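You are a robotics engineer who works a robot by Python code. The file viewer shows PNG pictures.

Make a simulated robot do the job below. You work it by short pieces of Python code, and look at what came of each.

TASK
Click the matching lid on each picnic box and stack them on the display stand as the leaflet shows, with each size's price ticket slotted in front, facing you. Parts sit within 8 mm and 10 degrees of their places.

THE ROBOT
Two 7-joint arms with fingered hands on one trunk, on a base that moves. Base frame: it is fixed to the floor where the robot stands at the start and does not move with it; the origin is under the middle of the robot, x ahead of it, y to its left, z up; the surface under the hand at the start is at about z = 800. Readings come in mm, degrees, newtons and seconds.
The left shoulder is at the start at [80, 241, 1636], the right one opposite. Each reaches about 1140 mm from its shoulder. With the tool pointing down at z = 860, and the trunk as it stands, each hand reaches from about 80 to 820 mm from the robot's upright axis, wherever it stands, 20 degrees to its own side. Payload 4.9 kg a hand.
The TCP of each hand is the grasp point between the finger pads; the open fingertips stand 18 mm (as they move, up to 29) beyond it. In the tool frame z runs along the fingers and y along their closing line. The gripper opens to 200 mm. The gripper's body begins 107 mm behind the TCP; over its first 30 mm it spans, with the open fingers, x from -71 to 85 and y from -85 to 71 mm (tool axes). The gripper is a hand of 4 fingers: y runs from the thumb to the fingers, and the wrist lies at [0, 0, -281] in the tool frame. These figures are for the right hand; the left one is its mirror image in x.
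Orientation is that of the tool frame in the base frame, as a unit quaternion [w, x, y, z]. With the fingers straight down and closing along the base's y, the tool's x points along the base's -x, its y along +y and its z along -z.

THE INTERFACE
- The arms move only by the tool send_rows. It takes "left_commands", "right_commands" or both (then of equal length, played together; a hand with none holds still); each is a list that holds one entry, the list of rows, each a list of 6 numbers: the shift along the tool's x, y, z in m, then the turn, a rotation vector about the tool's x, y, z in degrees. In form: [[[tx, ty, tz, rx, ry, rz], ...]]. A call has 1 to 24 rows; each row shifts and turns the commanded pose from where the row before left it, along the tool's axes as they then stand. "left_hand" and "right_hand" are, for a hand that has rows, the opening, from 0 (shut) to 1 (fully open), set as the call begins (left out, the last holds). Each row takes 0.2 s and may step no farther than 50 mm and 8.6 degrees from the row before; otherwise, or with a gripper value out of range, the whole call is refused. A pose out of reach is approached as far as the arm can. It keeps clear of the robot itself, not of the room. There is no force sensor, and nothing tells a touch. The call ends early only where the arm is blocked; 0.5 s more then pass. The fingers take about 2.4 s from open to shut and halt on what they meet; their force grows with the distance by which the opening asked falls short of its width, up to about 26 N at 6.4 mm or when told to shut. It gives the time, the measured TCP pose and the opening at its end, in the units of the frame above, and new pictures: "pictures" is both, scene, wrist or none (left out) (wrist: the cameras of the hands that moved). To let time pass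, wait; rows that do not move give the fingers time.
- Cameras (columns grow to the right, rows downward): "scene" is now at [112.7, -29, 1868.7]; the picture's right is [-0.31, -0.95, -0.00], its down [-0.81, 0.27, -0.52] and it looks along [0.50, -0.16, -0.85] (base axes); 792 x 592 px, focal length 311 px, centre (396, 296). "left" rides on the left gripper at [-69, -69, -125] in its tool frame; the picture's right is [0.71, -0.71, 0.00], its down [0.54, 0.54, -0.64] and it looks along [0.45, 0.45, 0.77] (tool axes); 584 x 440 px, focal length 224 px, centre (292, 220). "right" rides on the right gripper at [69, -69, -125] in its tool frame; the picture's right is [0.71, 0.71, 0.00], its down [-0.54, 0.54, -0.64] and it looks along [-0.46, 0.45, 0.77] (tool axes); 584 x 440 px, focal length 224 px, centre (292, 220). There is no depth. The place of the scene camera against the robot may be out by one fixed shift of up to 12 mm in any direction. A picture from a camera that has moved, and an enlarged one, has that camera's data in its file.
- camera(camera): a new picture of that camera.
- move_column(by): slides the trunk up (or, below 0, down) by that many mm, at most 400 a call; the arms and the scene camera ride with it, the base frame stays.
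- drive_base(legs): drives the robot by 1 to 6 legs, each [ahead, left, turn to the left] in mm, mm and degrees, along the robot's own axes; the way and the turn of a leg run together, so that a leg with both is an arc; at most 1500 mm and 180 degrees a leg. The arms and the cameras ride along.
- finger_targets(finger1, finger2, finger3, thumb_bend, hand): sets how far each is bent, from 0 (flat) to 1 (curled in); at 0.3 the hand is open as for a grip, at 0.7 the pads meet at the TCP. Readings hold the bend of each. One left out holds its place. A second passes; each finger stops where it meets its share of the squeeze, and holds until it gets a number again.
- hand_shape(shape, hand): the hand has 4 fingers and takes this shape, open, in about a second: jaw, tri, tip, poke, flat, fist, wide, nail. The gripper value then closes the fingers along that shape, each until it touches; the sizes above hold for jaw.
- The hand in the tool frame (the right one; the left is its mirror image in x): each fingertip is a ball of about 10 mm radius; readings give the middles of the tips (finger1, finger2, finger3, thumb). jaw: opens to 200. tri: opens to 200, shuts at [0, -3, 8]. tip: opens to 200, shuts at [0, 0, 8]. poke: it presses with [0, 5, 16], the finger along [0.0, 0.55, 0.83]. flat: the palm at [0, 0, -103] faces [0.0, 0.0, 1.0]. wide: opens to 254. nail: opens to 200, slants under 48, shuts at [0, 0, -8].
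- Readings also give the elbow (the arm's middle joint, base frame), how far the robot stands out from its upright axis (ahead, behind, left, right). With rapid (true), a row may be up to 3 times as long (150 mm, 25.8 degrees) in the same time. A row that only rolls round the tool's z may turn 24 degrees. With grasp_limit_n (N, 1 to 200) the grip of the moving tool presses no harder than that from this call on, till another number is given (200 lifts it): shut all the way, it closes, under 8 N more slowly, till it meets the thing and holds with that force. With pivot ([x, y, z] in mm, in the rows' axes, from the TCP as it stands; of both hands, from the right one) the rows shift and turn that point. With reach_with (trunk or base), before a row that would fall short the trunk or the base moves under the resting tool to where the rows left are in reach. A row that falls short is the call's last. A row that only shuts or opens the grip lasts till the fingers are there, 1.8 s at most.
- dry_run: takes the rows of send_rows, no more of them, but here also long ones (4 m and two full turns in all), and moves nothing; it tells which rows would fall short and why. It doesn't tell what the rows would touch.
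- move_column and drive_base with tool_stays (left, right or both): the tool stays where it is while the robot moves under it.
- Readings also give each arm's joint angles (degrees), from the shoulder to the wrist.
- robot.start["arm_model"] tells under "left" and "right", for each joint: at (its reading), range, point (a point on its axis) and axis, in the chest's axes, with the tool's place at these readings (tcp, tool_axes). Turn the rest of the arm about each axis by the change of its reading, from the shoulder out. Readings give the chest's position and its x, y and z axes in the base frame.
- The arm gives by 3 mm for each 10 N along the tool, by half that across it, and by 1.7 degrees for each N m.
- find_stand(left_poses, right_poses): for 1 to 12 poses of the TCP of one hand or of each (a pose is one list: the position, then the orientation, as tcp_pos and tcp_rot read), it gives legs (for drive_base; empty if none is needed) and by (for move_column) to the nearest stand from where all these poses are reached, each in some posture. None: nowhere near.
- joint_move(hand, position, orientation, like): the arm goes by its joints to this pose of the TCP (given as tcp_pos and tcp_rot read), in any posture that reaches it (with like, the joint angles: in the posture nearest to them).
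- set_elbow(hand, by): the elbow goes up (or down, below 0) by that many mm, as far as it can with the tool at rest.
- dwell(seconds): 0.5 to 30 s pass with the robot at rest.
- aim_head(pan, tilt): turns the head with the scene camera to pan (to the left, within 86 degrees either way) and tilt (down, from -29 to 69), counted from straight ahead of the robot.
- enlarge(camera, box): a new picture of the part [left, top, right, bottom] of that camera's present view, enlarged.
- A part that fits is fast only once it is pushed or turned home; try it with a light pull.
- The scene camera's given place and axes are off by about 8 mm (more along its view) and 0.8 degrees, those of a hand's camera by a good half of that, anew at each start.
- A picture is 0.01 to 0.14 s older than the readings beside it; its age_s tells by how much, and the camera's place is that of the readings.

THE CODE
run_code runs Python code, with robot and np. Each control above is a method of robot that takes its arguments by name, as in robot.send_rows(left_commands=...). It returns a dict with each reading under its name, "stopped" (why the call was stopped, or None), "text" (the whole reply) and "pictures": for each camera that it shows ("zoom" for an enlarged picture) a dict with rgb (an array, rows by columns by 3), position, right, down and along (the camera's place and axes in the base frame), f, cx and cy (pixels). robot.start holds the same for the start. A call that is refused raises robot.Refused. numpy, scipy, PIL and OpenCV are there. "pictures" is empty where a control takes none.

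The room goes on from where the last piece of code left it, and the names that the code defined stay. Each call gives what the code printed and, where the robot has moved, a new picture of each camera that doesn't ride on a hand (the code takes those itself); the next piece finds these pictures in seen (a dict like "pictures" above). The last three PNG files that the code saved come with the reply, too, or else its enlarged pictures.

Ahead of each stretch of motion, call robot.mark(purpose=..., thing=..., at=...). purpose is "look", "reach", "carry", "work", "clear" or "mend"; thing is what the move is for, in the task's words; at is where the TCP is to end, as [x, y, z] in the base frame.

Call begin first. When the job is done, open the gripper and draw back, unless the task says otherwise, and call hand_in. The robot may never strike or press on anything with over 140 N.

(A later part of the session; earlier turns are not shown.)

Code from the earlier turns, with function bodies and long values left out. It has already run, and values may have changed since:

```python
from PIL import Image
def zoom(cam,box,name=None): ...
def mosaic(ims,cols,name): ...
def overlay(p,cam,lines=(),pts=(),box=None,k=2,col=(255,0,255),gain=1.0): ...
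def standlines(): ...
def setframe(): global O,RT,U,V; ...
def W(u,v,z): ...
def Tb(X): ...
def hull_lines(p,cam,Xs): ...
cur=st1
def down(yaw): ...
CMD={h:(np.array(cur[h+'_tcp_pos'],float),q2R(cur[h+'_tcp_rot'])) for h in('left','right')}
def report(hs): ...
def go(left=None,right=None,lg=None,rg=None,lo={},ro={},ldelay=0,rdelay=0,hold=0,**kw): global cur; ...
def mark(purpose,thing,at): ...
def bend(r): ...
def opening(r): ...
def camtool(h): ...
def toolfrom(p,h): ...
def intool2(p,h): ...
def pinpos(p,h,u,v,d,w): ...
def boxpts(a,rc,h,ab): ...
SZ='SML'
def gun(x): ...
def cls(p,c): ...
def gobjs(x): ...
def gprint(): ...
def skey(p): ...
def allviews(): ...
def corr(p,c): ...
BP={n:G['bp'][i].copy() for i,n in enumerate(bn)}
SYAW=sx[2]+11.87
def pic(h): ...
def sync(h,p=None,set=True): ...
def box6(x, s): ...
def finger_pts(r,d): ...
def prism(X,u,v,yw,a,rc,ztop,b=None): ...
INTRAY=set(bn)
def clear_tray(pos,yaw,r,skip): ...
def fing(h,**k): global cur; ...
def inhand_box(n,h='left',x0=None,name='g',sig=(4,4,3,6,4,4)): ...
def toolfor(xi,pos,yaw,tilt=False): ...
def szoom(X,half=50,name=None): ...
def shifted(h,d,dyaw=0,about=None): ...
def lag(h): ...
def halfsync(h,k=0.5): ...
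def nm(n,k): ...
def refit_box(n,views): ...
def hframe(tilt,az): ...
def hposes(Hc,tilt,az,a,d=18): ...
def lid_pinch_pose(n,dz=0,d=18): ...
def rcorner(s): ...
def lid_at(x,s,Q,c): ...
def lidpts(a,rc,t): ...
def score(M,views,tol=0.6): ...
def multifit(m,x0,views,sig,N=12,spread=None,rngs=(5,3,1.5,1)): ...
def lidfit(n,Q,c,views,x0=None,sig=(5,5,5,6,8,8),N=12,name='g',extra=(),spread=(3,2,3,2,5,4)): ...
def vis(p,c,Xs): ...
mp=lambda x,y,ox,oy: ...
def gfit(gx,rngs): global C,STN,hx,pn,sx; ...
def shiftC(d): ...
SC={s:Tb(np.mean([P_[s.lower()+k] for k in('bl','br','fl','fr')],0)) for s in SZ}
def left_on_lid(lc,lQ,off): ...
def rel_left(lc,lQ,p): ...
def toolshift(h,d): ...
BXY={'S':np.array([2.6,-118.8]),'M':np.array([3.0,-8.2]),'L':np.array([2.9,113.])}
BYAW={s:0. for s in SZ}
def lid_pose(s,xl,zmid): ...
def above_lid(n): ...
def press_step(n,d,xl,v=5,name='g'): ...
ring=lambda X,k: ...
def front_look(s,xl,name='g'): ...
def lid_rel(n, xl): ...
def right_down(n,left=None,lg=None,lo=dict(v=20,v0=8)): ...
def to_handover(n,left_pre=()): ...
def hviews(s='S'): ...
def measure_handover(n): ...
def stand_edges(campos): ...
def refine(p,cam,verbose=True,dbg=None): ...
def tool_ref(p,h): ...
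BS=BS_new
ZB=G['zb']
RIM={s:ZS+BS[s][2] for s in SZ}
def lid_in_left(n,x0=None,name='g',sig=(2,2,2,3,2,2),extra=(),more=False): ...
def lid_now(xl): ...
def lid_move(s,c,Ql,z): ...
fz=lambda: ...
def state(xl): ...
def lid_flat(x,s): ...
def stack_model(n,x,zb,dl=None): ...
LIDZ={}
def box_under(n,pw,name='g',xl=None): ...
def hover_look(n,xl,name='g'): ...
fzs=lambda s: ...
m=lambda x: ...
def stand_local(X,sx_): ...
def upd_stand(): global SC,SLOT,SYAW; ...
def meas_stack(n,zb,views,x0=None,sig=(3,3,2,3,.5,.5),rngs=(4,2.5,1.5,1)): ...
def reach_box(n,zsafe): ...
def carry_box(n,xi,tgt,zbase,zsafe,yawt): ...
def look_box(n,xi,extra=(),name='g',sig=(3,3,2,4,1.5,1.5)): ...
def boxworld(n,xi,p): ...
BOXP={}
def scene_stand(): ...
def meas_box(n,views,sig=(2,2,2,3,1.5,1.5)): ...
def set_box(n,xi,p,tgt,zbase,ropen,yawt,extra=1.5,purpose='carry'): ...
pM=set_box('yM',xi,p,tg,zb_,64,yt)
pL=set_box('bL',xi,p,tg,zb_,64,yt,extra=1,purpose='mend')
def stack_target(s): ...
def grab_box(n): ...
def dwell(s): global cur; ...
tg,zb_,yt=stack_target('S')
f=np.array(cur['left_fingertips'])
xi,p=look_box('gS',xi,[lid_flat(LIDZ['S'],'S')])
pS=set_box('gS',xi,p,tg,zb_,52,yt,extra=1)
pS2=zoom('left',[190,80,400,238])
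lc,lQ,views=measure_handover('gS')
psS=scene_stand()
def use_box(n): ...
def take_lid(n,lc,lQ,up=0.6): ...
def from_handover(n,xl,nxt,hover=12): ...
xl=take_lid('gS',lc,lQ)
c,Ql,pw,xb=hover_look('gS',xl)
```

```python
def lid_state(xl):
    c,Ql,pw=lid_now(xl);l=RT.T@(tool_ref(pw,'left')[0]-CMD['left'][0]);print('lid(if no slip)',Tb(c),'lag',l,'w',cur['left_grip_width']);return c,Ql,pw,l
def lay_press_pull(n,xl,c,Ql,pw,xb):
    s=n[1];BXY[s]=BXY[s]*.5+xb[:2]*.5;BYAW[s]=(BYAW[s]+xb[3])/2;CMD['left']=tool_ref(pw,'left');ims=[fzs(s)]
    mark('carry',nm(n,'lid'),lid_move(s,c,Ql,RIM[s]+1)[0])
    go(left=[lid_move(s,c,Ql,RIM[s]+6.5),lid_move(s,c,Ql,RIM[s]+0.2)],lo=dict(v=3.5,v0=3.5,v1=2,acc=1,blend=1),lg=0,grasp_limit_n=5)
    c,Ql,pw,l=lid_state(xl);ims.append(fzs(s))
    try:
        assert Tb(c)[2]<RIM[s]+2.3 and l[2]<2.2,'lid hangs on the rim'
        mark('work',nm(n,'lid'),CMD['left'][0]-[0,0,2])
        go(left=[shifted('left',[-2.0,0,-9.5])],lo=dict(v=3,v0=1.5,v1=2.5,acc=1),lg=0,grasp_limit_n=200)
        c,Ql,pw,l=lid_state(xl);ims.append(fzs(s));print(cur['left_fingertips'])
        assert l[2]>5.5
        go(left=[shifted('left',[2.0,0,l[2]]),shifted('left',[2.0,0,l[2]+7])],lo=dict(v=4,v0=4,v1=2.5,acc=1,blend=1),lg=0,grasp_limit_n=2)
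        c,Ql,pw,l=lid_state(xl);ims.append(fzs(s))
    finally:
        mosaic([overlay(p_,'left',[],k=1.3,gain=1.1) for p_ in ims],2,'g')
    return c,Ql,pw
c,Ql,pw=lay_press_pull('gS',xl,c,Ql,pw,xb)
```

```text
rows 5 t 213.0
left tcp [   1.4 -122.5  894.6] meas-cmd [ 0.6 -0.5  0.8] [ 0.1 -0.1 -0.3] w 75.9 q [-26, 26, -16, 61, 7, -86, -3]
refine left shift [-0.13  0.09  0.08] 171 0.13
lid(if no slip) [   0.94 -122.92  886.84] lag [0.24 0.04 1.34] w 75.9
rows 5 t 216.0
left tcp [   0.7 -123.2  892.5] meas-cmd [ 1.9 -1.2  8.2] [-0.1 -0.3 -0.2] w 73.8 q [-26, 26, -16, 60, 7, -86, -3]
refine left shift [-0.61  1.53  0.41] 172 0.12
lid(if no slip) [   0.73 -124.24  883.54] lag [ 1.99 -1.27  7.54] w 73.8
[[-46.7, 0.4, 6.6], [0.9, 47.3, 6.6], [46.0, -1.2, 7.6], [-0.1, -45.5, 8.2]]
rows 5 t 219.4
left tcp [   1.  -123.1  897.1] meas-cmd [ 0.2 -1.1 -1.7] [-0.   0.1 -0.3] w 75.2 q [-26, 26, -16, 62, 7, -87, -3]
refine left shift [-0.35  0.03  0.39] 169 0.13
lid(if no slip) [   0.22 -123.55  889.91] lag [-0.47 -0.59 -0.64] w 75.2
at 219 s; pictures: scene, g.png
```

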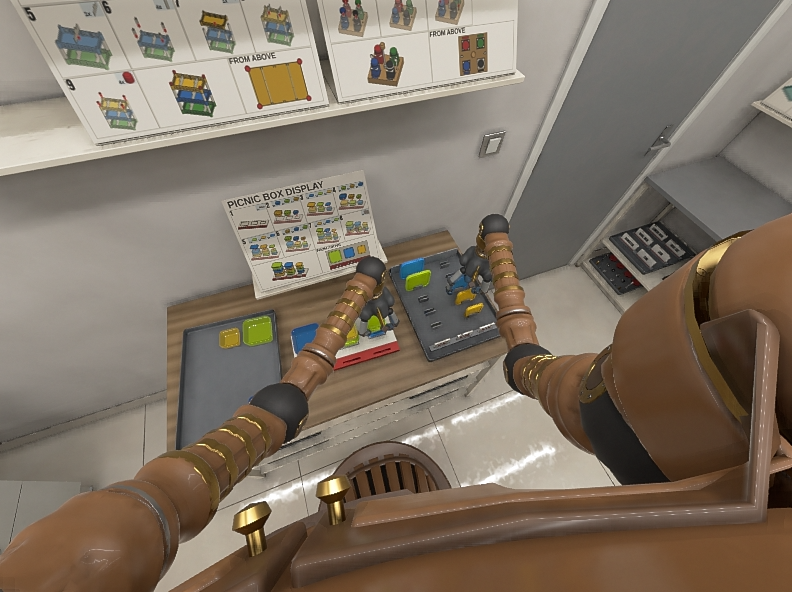

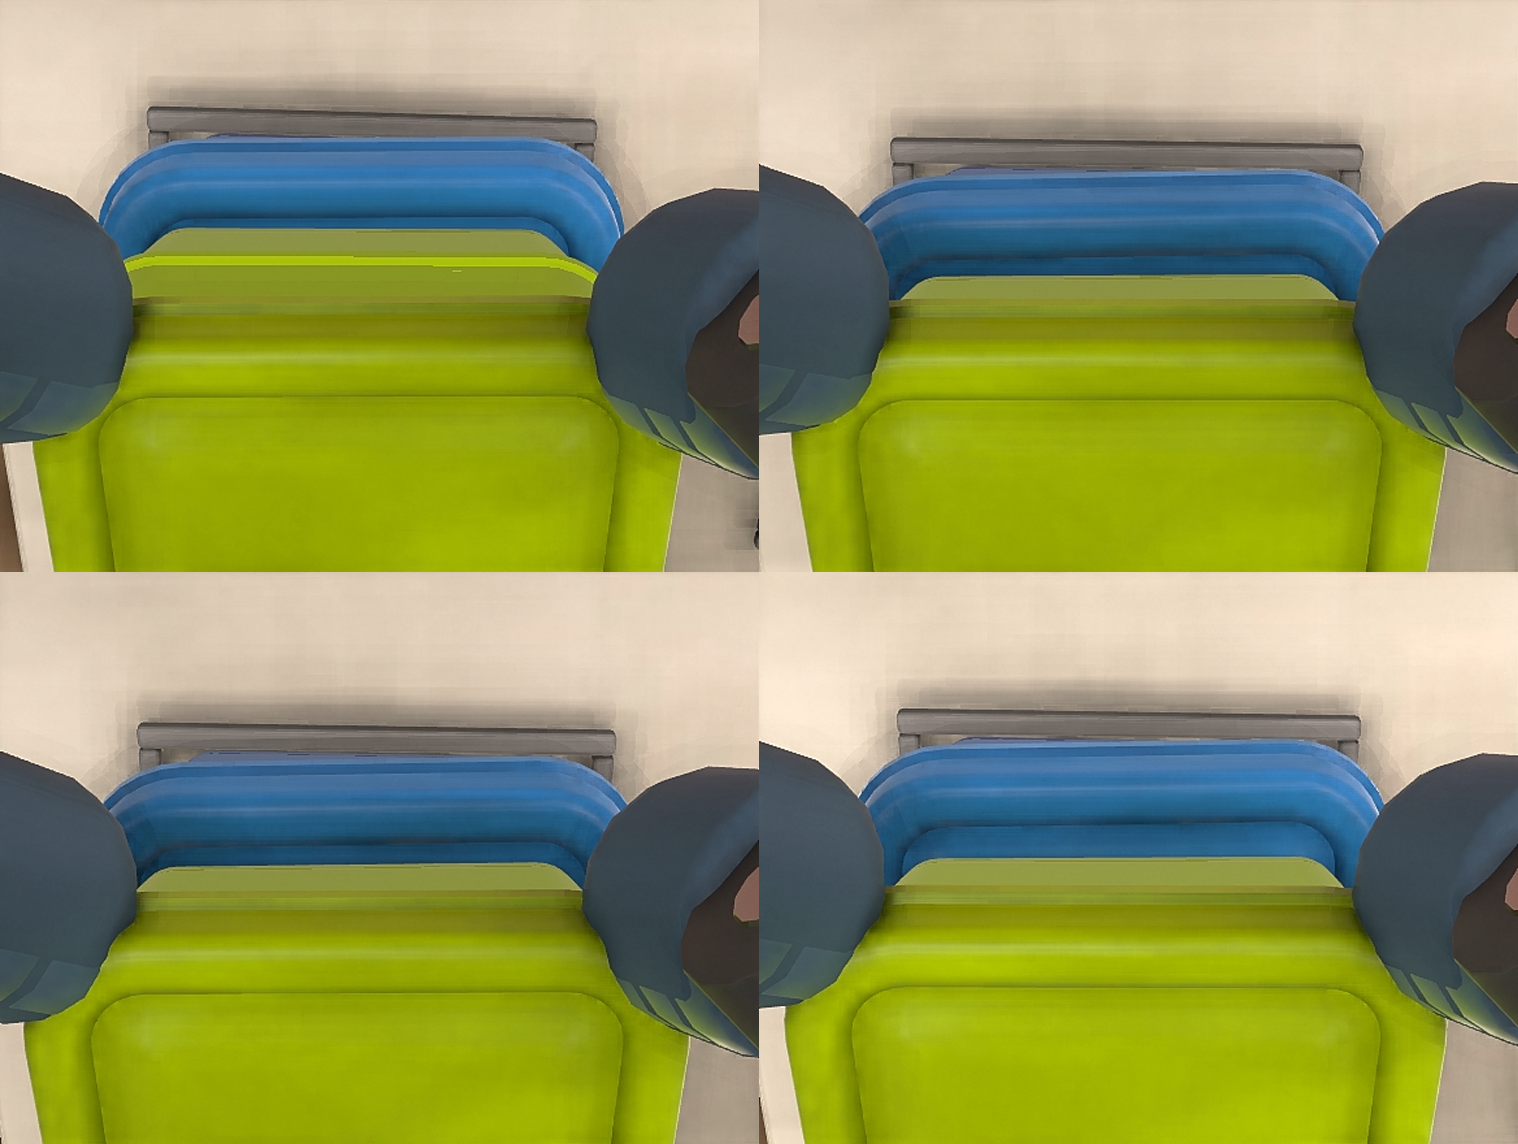

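```python
import inspect
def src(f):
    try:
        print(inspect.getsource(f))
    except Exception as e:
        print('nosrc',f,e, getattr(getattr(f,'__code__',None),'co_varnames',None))
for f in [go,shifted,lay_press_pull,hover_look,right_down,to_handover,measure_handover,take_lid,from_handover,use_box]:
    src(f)
print(CMD)
print(xl,c,pw)
```

```text
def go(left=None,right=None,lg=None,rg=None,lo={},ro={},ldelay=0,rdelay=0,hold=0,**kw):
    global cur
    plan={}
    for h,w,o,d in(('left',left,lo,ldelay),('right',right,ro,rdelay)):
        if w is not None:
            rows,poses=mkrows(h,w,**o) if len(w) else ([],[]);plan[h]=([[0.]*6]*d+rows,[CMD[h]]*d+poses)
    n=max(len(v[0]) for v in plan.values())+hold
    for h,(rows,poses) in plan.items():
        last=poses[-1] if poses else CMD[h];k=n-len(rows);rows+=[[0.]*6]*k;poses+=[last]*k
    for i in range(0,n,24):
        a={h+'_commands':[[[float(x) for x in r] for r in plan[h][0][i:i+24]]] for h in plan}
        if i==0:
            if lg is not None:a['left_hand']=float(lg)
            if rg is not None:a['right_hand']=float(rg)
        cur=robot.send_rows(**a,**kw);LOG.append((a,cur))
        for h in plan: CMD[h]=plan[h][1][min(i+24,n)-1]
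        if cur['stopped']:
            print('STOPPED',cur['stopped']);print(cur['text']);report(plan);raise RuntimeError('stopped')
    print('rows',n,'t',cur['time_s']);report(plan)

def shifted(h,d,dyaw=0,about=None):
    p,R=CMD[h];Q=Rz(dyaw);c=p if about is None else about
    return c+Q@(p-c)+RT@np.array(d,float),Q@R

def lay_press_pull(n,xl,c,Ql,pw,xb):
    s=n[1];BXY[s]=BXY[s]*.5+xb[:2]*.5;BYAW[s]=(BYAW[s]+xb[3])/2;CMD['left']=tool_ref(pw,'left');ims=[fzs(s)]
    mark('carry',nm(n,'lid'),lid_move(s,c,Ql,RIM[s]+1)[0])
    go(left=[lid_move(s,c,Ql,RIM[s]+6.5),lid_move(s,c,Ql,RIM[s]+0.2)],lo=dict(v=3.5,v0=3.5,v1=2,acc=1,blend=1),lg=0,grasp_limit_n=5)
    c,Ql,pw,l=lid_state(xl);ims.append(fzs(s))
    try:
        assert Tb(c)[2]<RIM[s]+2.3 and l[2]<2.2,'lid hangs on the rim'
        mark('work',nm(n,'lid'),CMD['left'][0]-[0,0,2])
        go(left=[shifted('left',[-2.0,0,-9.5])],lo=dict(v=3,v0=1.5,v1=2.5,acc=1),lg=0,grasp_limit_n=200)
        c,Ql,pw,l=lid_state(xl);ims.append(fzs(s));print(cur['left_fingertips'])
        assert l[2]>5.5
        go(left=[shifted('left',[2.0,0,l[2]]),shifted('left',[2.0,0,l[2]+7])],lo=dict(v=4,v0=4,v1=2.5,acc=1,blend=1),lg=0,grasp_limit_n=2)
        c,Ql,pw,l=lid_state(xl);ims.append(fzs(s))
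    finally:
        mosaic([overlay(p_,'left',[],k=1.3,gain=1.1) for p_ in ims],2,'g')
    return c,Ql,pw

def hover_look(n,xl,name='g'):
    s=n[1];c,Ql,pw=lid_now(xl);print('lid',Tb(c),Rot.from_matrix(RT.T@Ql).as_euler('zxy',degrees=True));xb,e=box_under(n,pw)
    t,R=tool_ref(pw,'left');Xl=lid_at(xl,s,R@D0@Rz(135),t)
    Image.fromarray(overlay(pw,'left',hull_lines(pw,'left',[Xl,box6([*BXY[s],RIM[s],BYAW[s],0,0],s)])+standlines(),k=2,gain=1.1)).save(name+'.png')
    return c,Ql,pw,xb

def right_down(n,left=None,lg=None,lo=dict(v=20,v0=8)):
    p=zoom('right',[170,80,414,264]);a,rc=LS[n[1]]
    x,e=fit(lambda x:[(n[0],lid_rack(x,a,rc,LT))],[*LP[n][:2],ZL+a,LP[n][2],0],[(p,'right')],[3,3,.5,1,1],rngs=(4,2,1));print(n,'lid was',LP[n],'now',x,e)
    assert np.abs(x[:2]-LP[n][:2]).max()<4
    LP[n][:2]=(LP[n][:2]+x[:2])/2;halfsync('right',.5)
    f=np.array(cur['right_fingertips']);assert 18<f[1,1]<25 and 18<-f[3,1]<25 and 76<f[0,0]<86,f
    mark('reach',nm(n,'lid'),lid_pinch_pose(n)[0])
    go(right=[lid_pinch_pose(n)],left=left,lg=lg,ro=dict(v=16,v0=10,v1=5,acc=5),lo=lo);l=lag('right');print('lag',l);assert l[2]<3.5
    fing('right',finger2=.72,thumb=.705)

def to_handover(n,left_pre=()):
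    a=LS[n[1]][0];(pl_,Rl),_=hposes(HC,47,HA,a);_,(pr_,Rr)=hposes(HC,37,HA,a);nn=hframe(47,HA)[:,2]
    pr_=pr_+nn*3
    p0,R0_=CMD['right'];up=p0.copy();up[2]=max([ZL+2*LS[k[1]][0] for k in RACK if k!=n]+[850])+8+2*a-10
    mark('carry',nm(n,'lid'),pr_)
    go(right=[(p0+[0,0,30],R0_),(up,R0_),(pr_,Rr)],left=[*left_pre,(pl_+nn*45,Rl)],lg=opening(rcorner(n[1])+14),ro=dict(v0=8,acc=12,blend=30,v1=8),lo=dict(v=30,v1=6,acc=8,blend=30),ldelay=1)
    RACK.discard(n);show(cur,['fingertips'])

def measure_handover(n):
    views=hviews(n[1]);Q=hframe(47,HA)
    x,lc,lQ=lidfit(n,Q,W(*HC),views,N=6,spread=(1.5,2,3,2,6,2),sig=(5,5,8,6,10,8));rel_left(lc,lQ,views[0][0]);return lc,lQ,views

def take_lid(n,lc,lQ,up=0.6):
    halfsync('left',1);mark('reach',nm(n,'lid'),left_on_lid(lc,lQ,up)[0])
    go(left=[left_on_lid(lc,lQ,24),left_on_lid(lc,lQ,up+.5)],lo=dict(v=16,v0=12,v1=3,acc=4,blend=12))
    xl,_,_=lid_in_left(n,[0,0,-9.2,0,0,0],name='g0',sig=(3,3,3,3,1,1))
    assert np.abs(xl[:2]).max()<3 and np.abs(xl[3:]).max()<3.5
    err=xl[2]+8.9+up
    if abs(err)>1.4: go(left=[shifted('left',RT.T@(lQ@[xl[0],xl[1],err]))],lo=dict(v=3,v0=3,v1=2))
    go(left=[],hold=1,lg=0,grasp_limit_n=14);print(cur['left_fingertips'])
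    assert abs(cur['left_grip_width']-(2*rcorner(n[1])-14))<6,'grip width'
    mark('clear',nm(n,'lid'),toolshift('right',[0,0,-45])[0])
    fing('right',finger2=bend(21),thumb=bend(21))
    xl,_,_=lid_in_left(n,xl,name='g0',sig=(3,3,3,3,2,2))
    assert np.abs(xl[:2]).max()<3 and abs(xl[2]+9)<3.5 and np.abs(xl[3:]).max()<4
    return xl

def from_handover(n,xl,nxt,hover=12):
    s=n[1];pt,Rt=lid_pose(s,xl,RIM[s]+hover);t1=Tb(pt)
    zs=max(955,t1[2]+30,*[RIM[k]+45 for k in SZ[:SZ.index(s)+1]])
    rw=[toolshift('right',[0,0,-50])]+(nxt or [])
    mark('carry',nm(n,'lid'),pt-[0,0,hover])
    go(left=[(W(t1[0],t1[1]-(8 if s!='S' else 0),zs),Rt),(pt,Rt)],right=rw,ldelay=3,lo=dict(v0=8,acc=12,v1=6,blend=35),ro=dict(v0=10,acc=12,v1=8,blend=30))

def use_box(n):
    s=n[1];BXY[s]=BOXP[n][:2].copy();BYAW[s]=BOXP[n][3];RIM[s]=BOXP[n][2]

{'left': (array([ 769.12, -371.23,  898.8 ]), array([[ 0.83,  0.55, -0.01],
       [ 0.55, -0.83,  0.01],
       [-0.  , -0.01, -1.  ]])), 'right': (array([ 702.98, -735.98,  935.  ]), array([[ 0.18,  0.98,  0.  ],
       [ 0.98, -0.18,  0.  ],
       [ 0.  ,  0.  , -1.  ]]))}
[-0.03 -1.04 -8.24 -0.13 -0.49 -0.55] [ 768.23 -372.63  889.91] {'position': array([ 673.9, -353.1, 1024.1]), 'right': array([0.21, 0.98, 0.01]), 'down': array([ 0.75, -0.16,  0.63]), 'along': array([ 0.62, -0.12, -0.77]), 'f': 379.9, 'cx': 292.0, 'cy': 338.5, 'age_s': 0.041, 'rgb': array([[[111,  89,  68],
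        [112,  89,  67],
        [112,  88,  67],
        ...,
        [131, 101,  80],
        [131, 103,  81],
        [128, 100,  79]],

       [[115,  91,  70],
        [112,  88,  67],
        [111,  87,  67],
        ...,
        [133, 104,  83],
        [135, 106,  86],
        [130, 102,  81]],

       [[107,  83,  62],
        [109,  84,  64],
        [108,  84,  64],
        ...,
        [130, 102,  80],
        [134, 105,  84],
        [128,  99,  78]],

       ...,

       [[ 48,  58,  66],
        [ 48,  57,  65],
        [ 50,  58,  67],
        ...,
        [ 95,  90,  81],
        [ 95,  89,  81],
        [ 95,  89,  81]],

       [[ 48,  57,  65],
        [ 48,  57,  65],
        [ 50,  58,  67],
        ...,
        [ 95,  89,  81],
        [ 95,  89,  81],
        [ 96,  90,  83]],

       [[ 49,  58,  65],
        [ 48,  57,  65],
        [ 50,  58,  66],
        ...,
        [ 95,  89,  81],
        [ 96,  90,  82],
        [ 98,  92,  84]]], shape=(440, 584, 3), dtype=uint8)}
at 219 s; pictures: none, as the robot has not moved
```

```python
n='gS';s='S'
xl2,c2,Q2=lid_in_left(n,xl+[0,0,-1,0,0,0],name='g0',sig=(2,2,3,2,1,1))
pw=zoom('left',[120,20,464,280]);refine(pw,'left');ps=scene_stand()
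print(LIDZ['S'],RIM['S'],BXY['S'])
keep=LIDZ['S'].copy()
for zb in (856,858,860):
    x=meas_stack(n,zb,[(pw,'left'),(ps,'scene')],x0=[0.5,-123.4,zb+33,SYAW,0,0]);LIDZ['S']=keep.copy()
print(Tb(tool_ref(pw,'left')[0]),Tb(CMD['left'][0]))
Image.fromarray(overlay(pw,'left',standlines(),k=2,gain=1.1)).save('g.png')
```

```text
gS lid in left [-1.91 -0.98 -5.38 -0.06 -0.15 -4.43] (61, 0.13) | at [  -1.62 -123.52  892.79] yaw,tilts [-0.11  0.35 -3.89]
refine left shift [-0.35  0.03  0.39] 169 0.13
refine scene shift [ 0.5  -0.1  -0.93] 203 0.15
[   1.24 -122.4   851.05    0.87    0.      0.  ] 885.3 [   0.69 -122.96]
gS lid [   2.45 -123.54  892.24    0.05    0.71    2.67] (96, 0.07) off frame [-2.01 -1.71] over rim 4.34
gS lid [   1.6  -123.52  892.27    0.03    0.57    1.2 ] (92, 0.07) off frame [-2.87 -1.69] over rim 2.37
gS lid [   0.74 -123.54  892.47    0.03    0.7     0.09] (91, 0.08) off frame [-3.73 -1.7 ] over rim 0.57
[   0.34 -122.58  898.16] [   0.8 -122.   898.8]
at 219 s; pictures: g0.png, g.png
```

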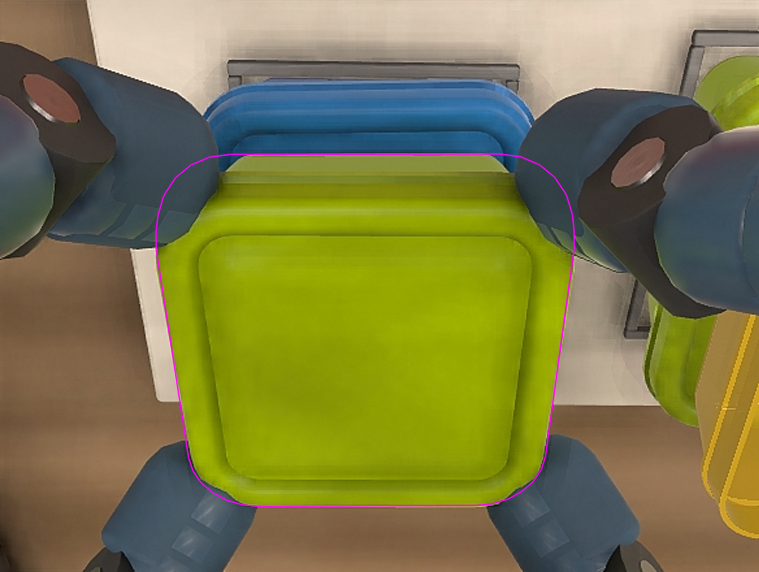

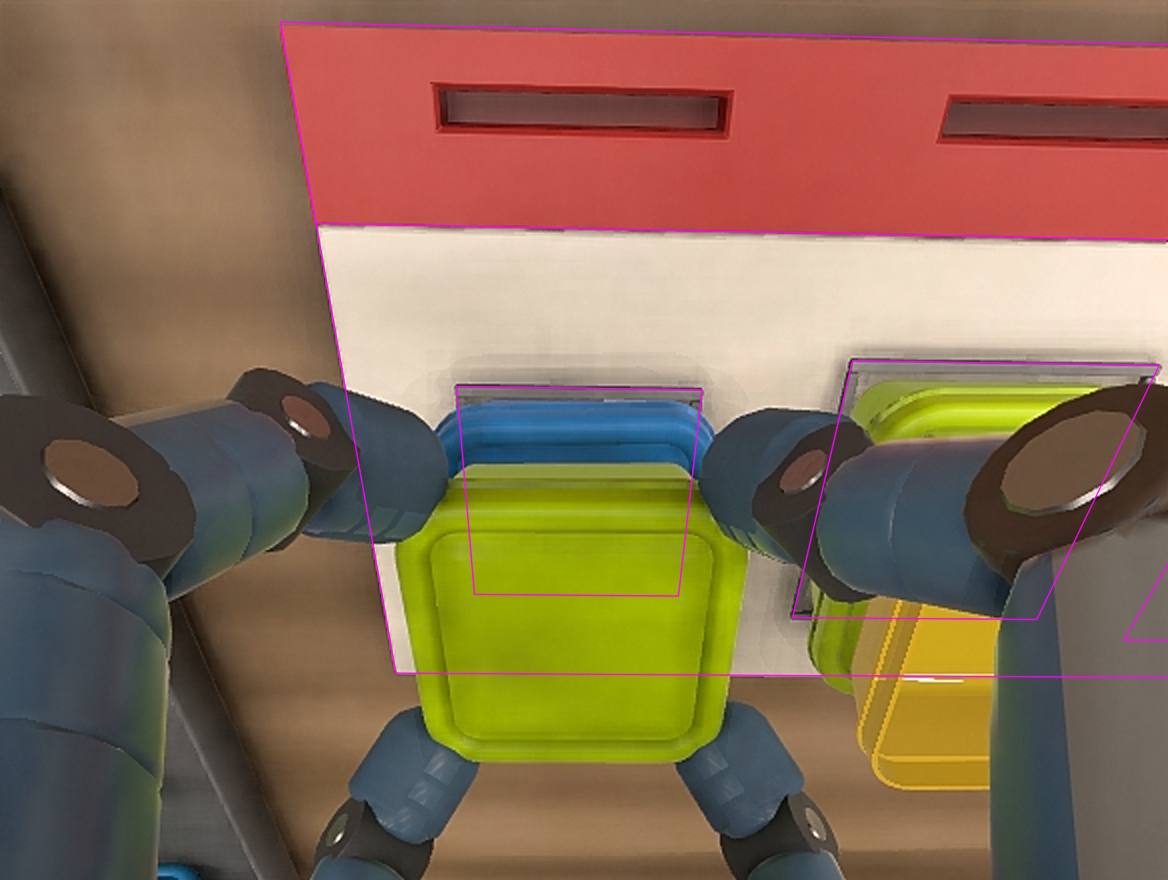

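```python
mark('carry',nm(n,'picnic box'),shifted('left',[2,1.3,-7.6])[0])
go(left=[shifted('left',[2,1.3,-3.5]),shifted('left',[2,1.3,-7.6])],lo=dict(v=3,v0=3,v1=2,acc=1,blend=1),lg=0,grasp_limit_n=2)
c,Ql,pw,l=lid_state(xl)
mark('clear',nm(n,'lid'),CMD['left'][0]+[0,0,50])
go(left=[],hold=1,lg=opening(rcorner(s)+14),grasp_limit_n=200)
pw=zoom('left',[120,20,464,280]);refine(pw,'left');ps=scene_stand()
x=meas_stack(n,853.3,[(pw,'left'),(ps,'scene')],x0=[2.5,-122.2,886.3,SYAW,0,0])
Image.fromarray(overlay(pw,'left',hull_lines(pw,'left',[stack_model(n,x,853.3)])+standlines(),k=2,gain=1.1)).save('g.png')
print(cur['left_fingertips'])
```

```text
rows 4 t 220.4
left tcp [   2.3 -121.6  891.8] meas-cmd [-0.5 -0.9  0.6] [-0.   0.1 -0.2] w 75.0 q [-26, 26, -16, 60, 7, -86, -3]
refine left shift [-0.02  0.52 -0.17] 163 0.14
lid(if no slip) [   2.48 -122.19  883.6 ] lag [-0.22 -0.51  0.66] w 75.0
rows 1 t 222.3
left tcp [   2.3 -121.6  890.6] meas-cmd [-0.5 -0.9 -0.6] [ 0.  -0.  -0.3] w 92.4 q [-26, 26, -16, 60, 7, -86, -3]
refine left shift [-0.62  1.48  0.23] 167 0.17
refine scene shift [ 0.46 -0.1  -0.86] 198 0.16
gS lid [   3.73 -121.76  886.85    0.62   -0.01   -0.07] (114, 0.07) off frame [-0.74  0.08] over rim 1.65
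[[-56.8, 0.3, 9.5], [-0.3, 56.6, 8.5], [56.0, -0.3, 7.6], [0.2, -57.0, 8.9]]
at 222 s; pictures: scene, g.png
```

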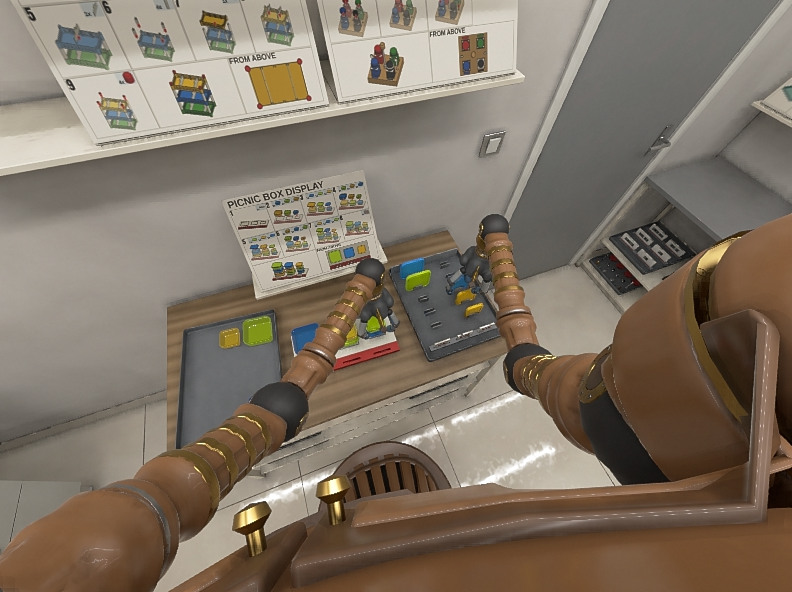

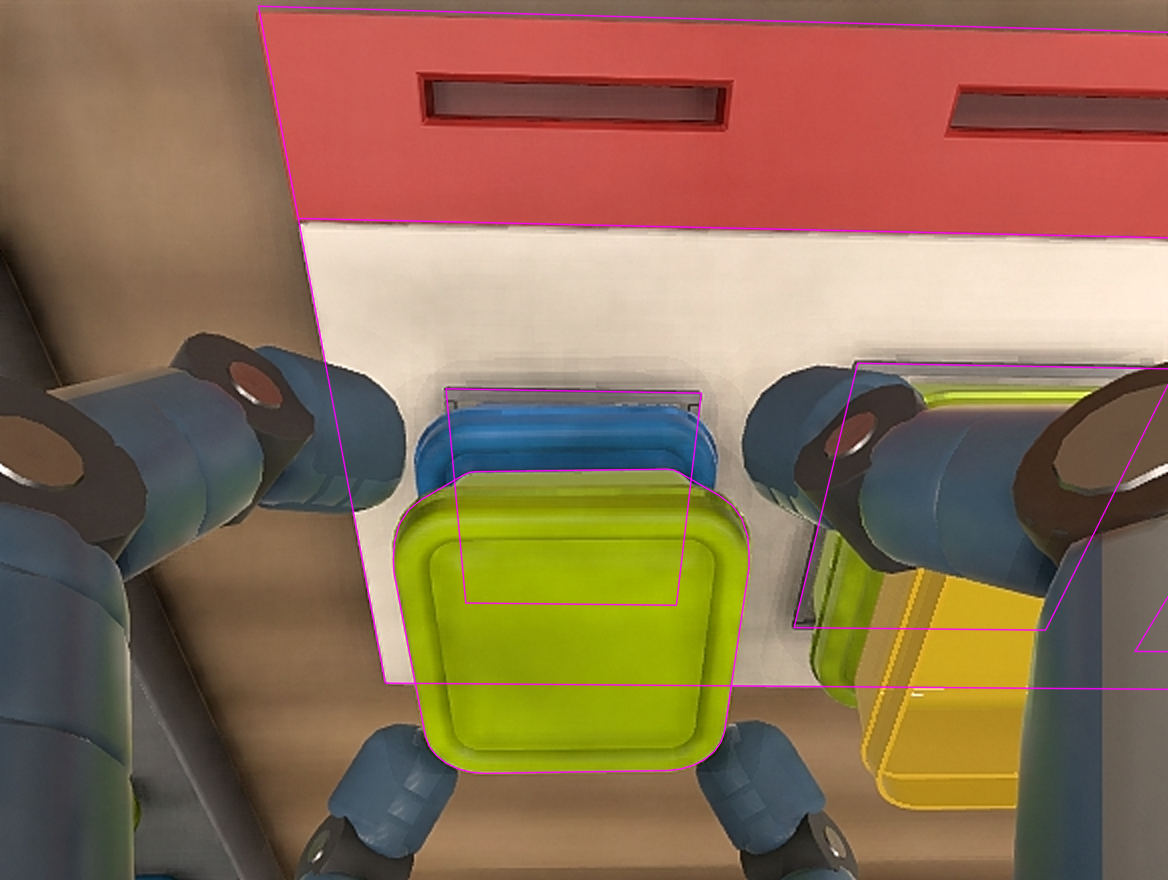

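```python
n='yM'
right_down(n,left=[shifted('left',[0,0,50])])
to_handover(n,[(W(8,-85,997),down(-135))])
lc,lQ,views=measure_handover(n)
```

```text
yM lid was [  11.09 -492.55    1.21] now [  11.1  -493.18  848.65    1.48   -0.08] (51, 0.05)
rows 5 t 223.7
left tcp [   1.6 -120.8  940. ] meas-cmd [-1.3 -0.1 -1.2] [-0.   0.1 -0.2] w 92.3 q [-25, 25, -16, 69, 7, -93, -3]
right tcp [  10.1 -490.8  881.5] meas-cmd [-1.   2.   0.5] [-0.   0.2 -0.1] w 69.5 q [51, 22, -37, 69, 13, -86, -19]
lag [-1.47  0.41 -0.45]
right bend [0.41, 0.71, 0.41, 0.7] tips [[80.8, -0.6, 9.4], [0.0, 6.5, 6.9], [-80.4, 0.5, 9.2], [0.2, -11.9, 8.9]] w 67.2 None
rows 20 t 229.5
left tcp [  23.6 -134.  1034.9] meas-cmd [-1.4 -1.5 -1.2] [ 0.1 -0.1 -0. ] w 113.9 q [-15, 21, -4, 75, 48, -90, -38]
right tcp [   9.2 -193.6 1022.2] meas-cmd [ 0.3 -0.6  0.6] [-0.1 -0.1 -0.2] w 67.1 q [30, 6, -10, 90, 54, -98, 90]
left_fingertips : [[-66.7, 0.3, 7.7], [0.0, 66.8, 8.0], [66.2, 0.4, 8.2], [0.2, -67.2, 7.2]]
right_fingertips : [[80.8, -0.6, 9.4], [-0.9, 5.6, 5.8], [-80.4, 0.5, 9.2], [0.2, -11.2, 8.2]]
   217.5 [-1.84 -0.28  1.17 -0.55  5.1   0.85] (176, 0.17)
   217.5 [-1.84 -0.28  1.16 -0.55  5.1   0.85] (176, 0.17)
   217.3 [-1.84 -0.29  1.18 -0.55  5.13  0.82] (178, 0.16)
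lid in left hand (l,-e,n) [ -0.58  -0.06 -50.03] angles z,x,y [-0.52  4.95  0.84]
at 229 s; pictures: scene, g.png
```

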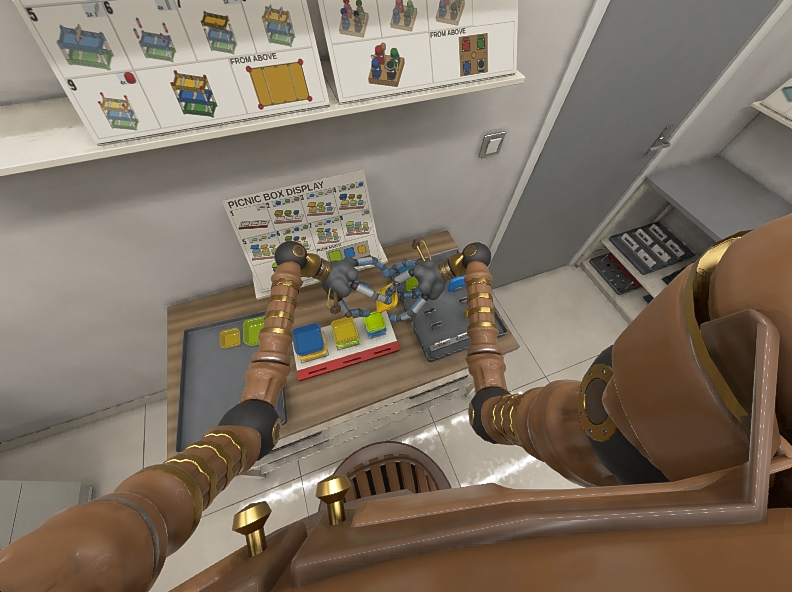

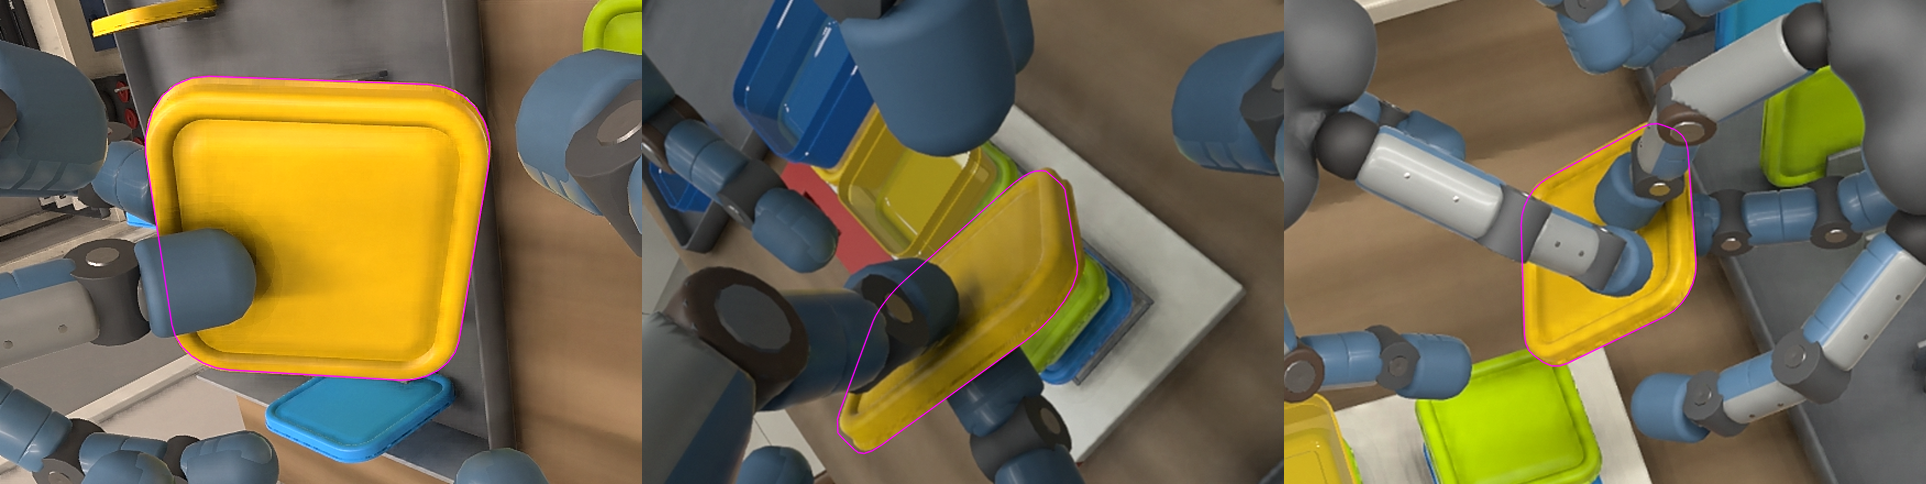

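```python
use_box(n);print(BXY['M'],RIM['M'],BYAW['M'])
xl=take_lid(n,lc,lQ)
from_handover(n,xl,above_lid('bL'))
c,Ql,pw,xb=hover_look(n,xl)
```

```text
[  6.01 -13.4 ] 894.0347962039324 -0.3366658429928079
rows 6 t 231.0
left tcp [  14.7 -161.9 1009.2] meas-cmd [-0.5  0.9  1.1] [-0.2  0.3 -0.5] w 113.9 q [-17, 22, -6, 71, 44, -87, -36]
yM lid in left [-0.29 -0.34 -8.74  0.07 -0.36 -0.84] (82, 0.06) | at [  13.22 -166.39 1003.18] yaw,tilts [-21.03 -40.58  13.95]
rows 1 t 232.7
left tcp [  15.  -161.8 1009. ] meas-cmd [-0.2  0.9  0.9] [-0.1  0.2 -0.4] w 91.9 q [-17, 22, -6, 71, 44, -87, -36]
[[-56.1, -0.2, 8.5], [-0.2, 55.6, 8.5], [55.2, 0.0, 8.0], [-0.8, -54.8, 8.2]]
right bend [0.41, 0.67, 0.41, 0.65] tips [[80.8, -0.6, 9.4], [0.0, 18.5, 7.0], [-80.4, 0.5, 9.2], [0.4, -23.2, 8.0]] w 69.6 None
yM lid in left [ 0.07 -0.79 -8.41 -0.41 -0.24 -0.74] (63, 0.05) | at [  16.14 -167.68 1003.59] yaw,tilts [-21.32 -40.54  13.73]
rows 21 t 238.3
left tcp [  9.6 -12.4 914.7] meas-cmd [3.7 0.2 0.3] [ 0.2 -0.  -0.2] w 91.9 q [-16, 16, -14, 77, 4, -93, -13]
right tcp [ 193.9 -337.4  940.3] meas-cmd [0.5 0.6 1.2] [ 0.2  0.  -0. ] w 69.3 q [23, 42, -38, 45, 25, -81, 0]
refine left shift [ 0.69  0.16 -0.08] 194 0.17
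lid [  8.45 -12.59 906.02] [-0.56 -0.31 -0.8 ]
box under [  6.6  -13.62 894.03   0.39  -0.    -0.  ] (29, 0.05) prior [  6.01 -13.4 ] -0.3366658429928079
at 238 s; pictures: scene, g0.png, g.png
```

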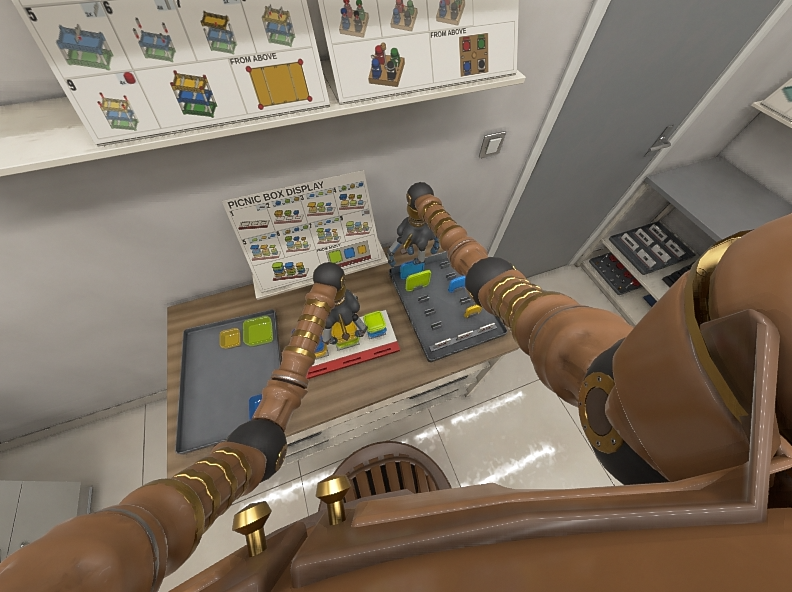

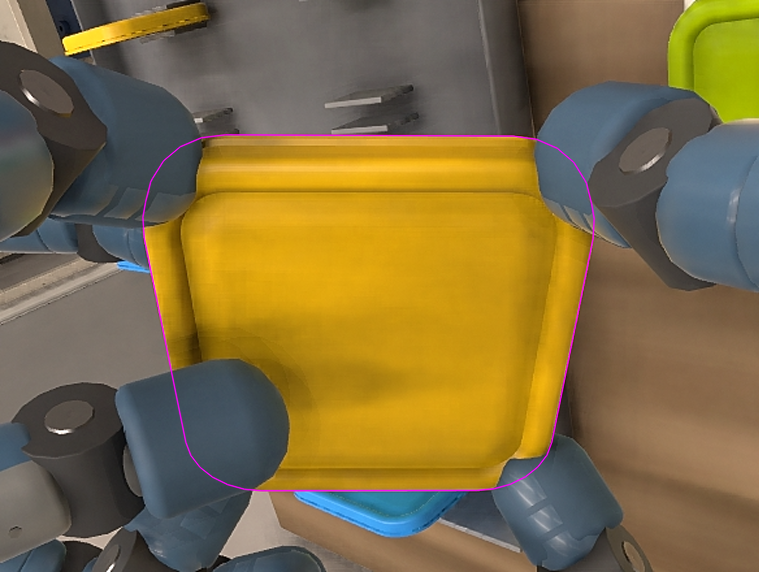

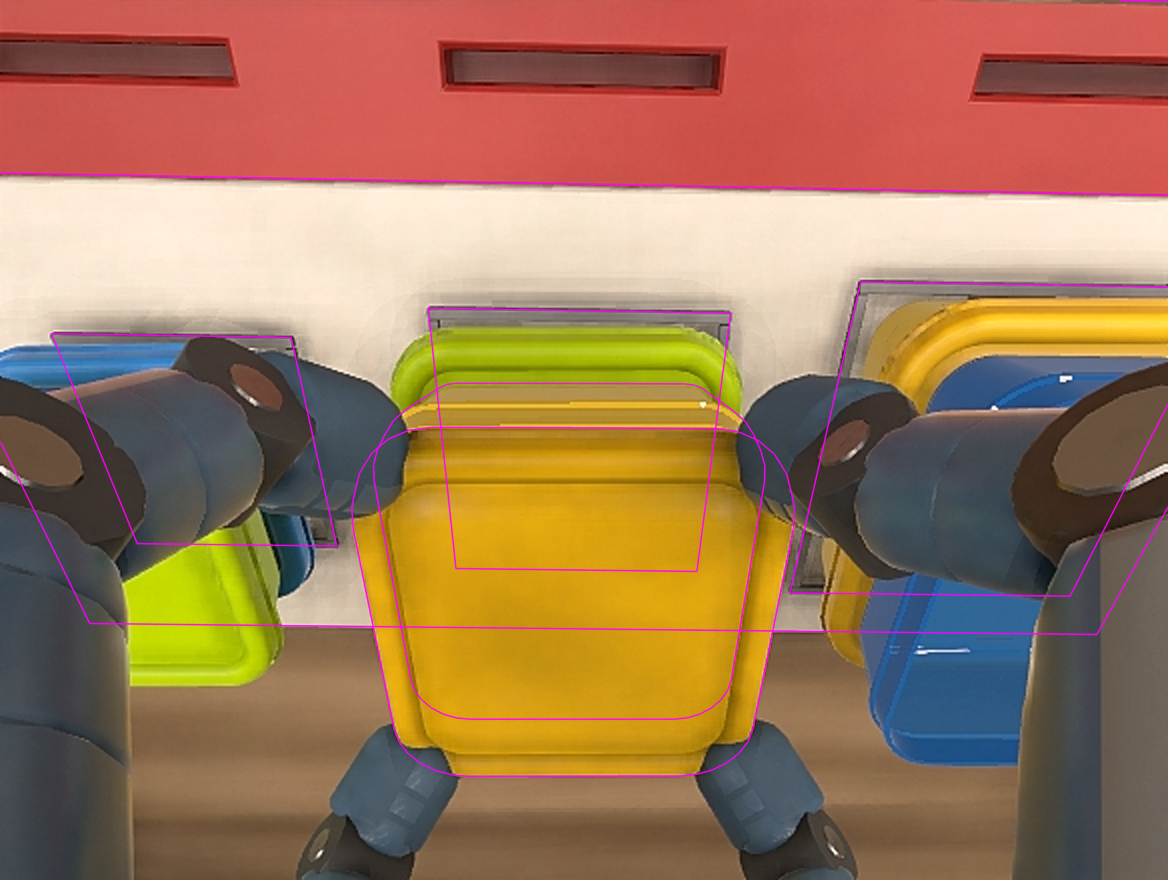

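```python
c,Ql,pw=lay_press_pull(n,xl,c,Ql,pw,xb)
```

```text
rows 5 t 239.7
left tcp [  6.  -13.4 903.9] meas-cmd [-0.4 -0.6  1.3] [ 0.1 -0.3 -0.1] w 92.6 q [-16, 17, -14, 75, 4, -92, -13]
refine left shift [ 0.18  0.64 -0.16] 164 0.17
lid(if no slip) [  6.59 -13.46 894.76] lag [0.24 0.05 0.53] w 92.6
rows 5 t 240.9
left tcp [  5.1 -13.9 901.3] meas-cmd [ 0.8 -1.1  8.2] [-0.  -0.4 -0.1] w 91.9 q [-17, 17, -14, 74, 4, -91, -13]
refine left shift [-0.52 -0.23 -0.44] 175 0.21
lid(if no slip) [  5.54 -14.69 893.28] lag [ 1.17 -1.16  8.55] w 91.9
[[-55.3, -0.5, 8.2], [0.4, 55.8, 7.0], [54.8, -0.3, 7.1], [-0.5, -53.6, 8.1]]
rows 5 t 244.0
left tcp [  5.2 -13.4 908.3] meas-cmd [-1.2 -0.7 -0.4] [ 0.1 -0.3 -0.1] w 93.1 q [-16, 17, -14, 76, 4, -92, -13]
refine left shift [ 0.89  0.32 -0.29] 171 0.23
lid(if no slip) [  6.02 -13.76 900.  ] lag [-0.35 -0.24 -0.28] w 93.1
at 244 s; pictures: scene, g.png
```

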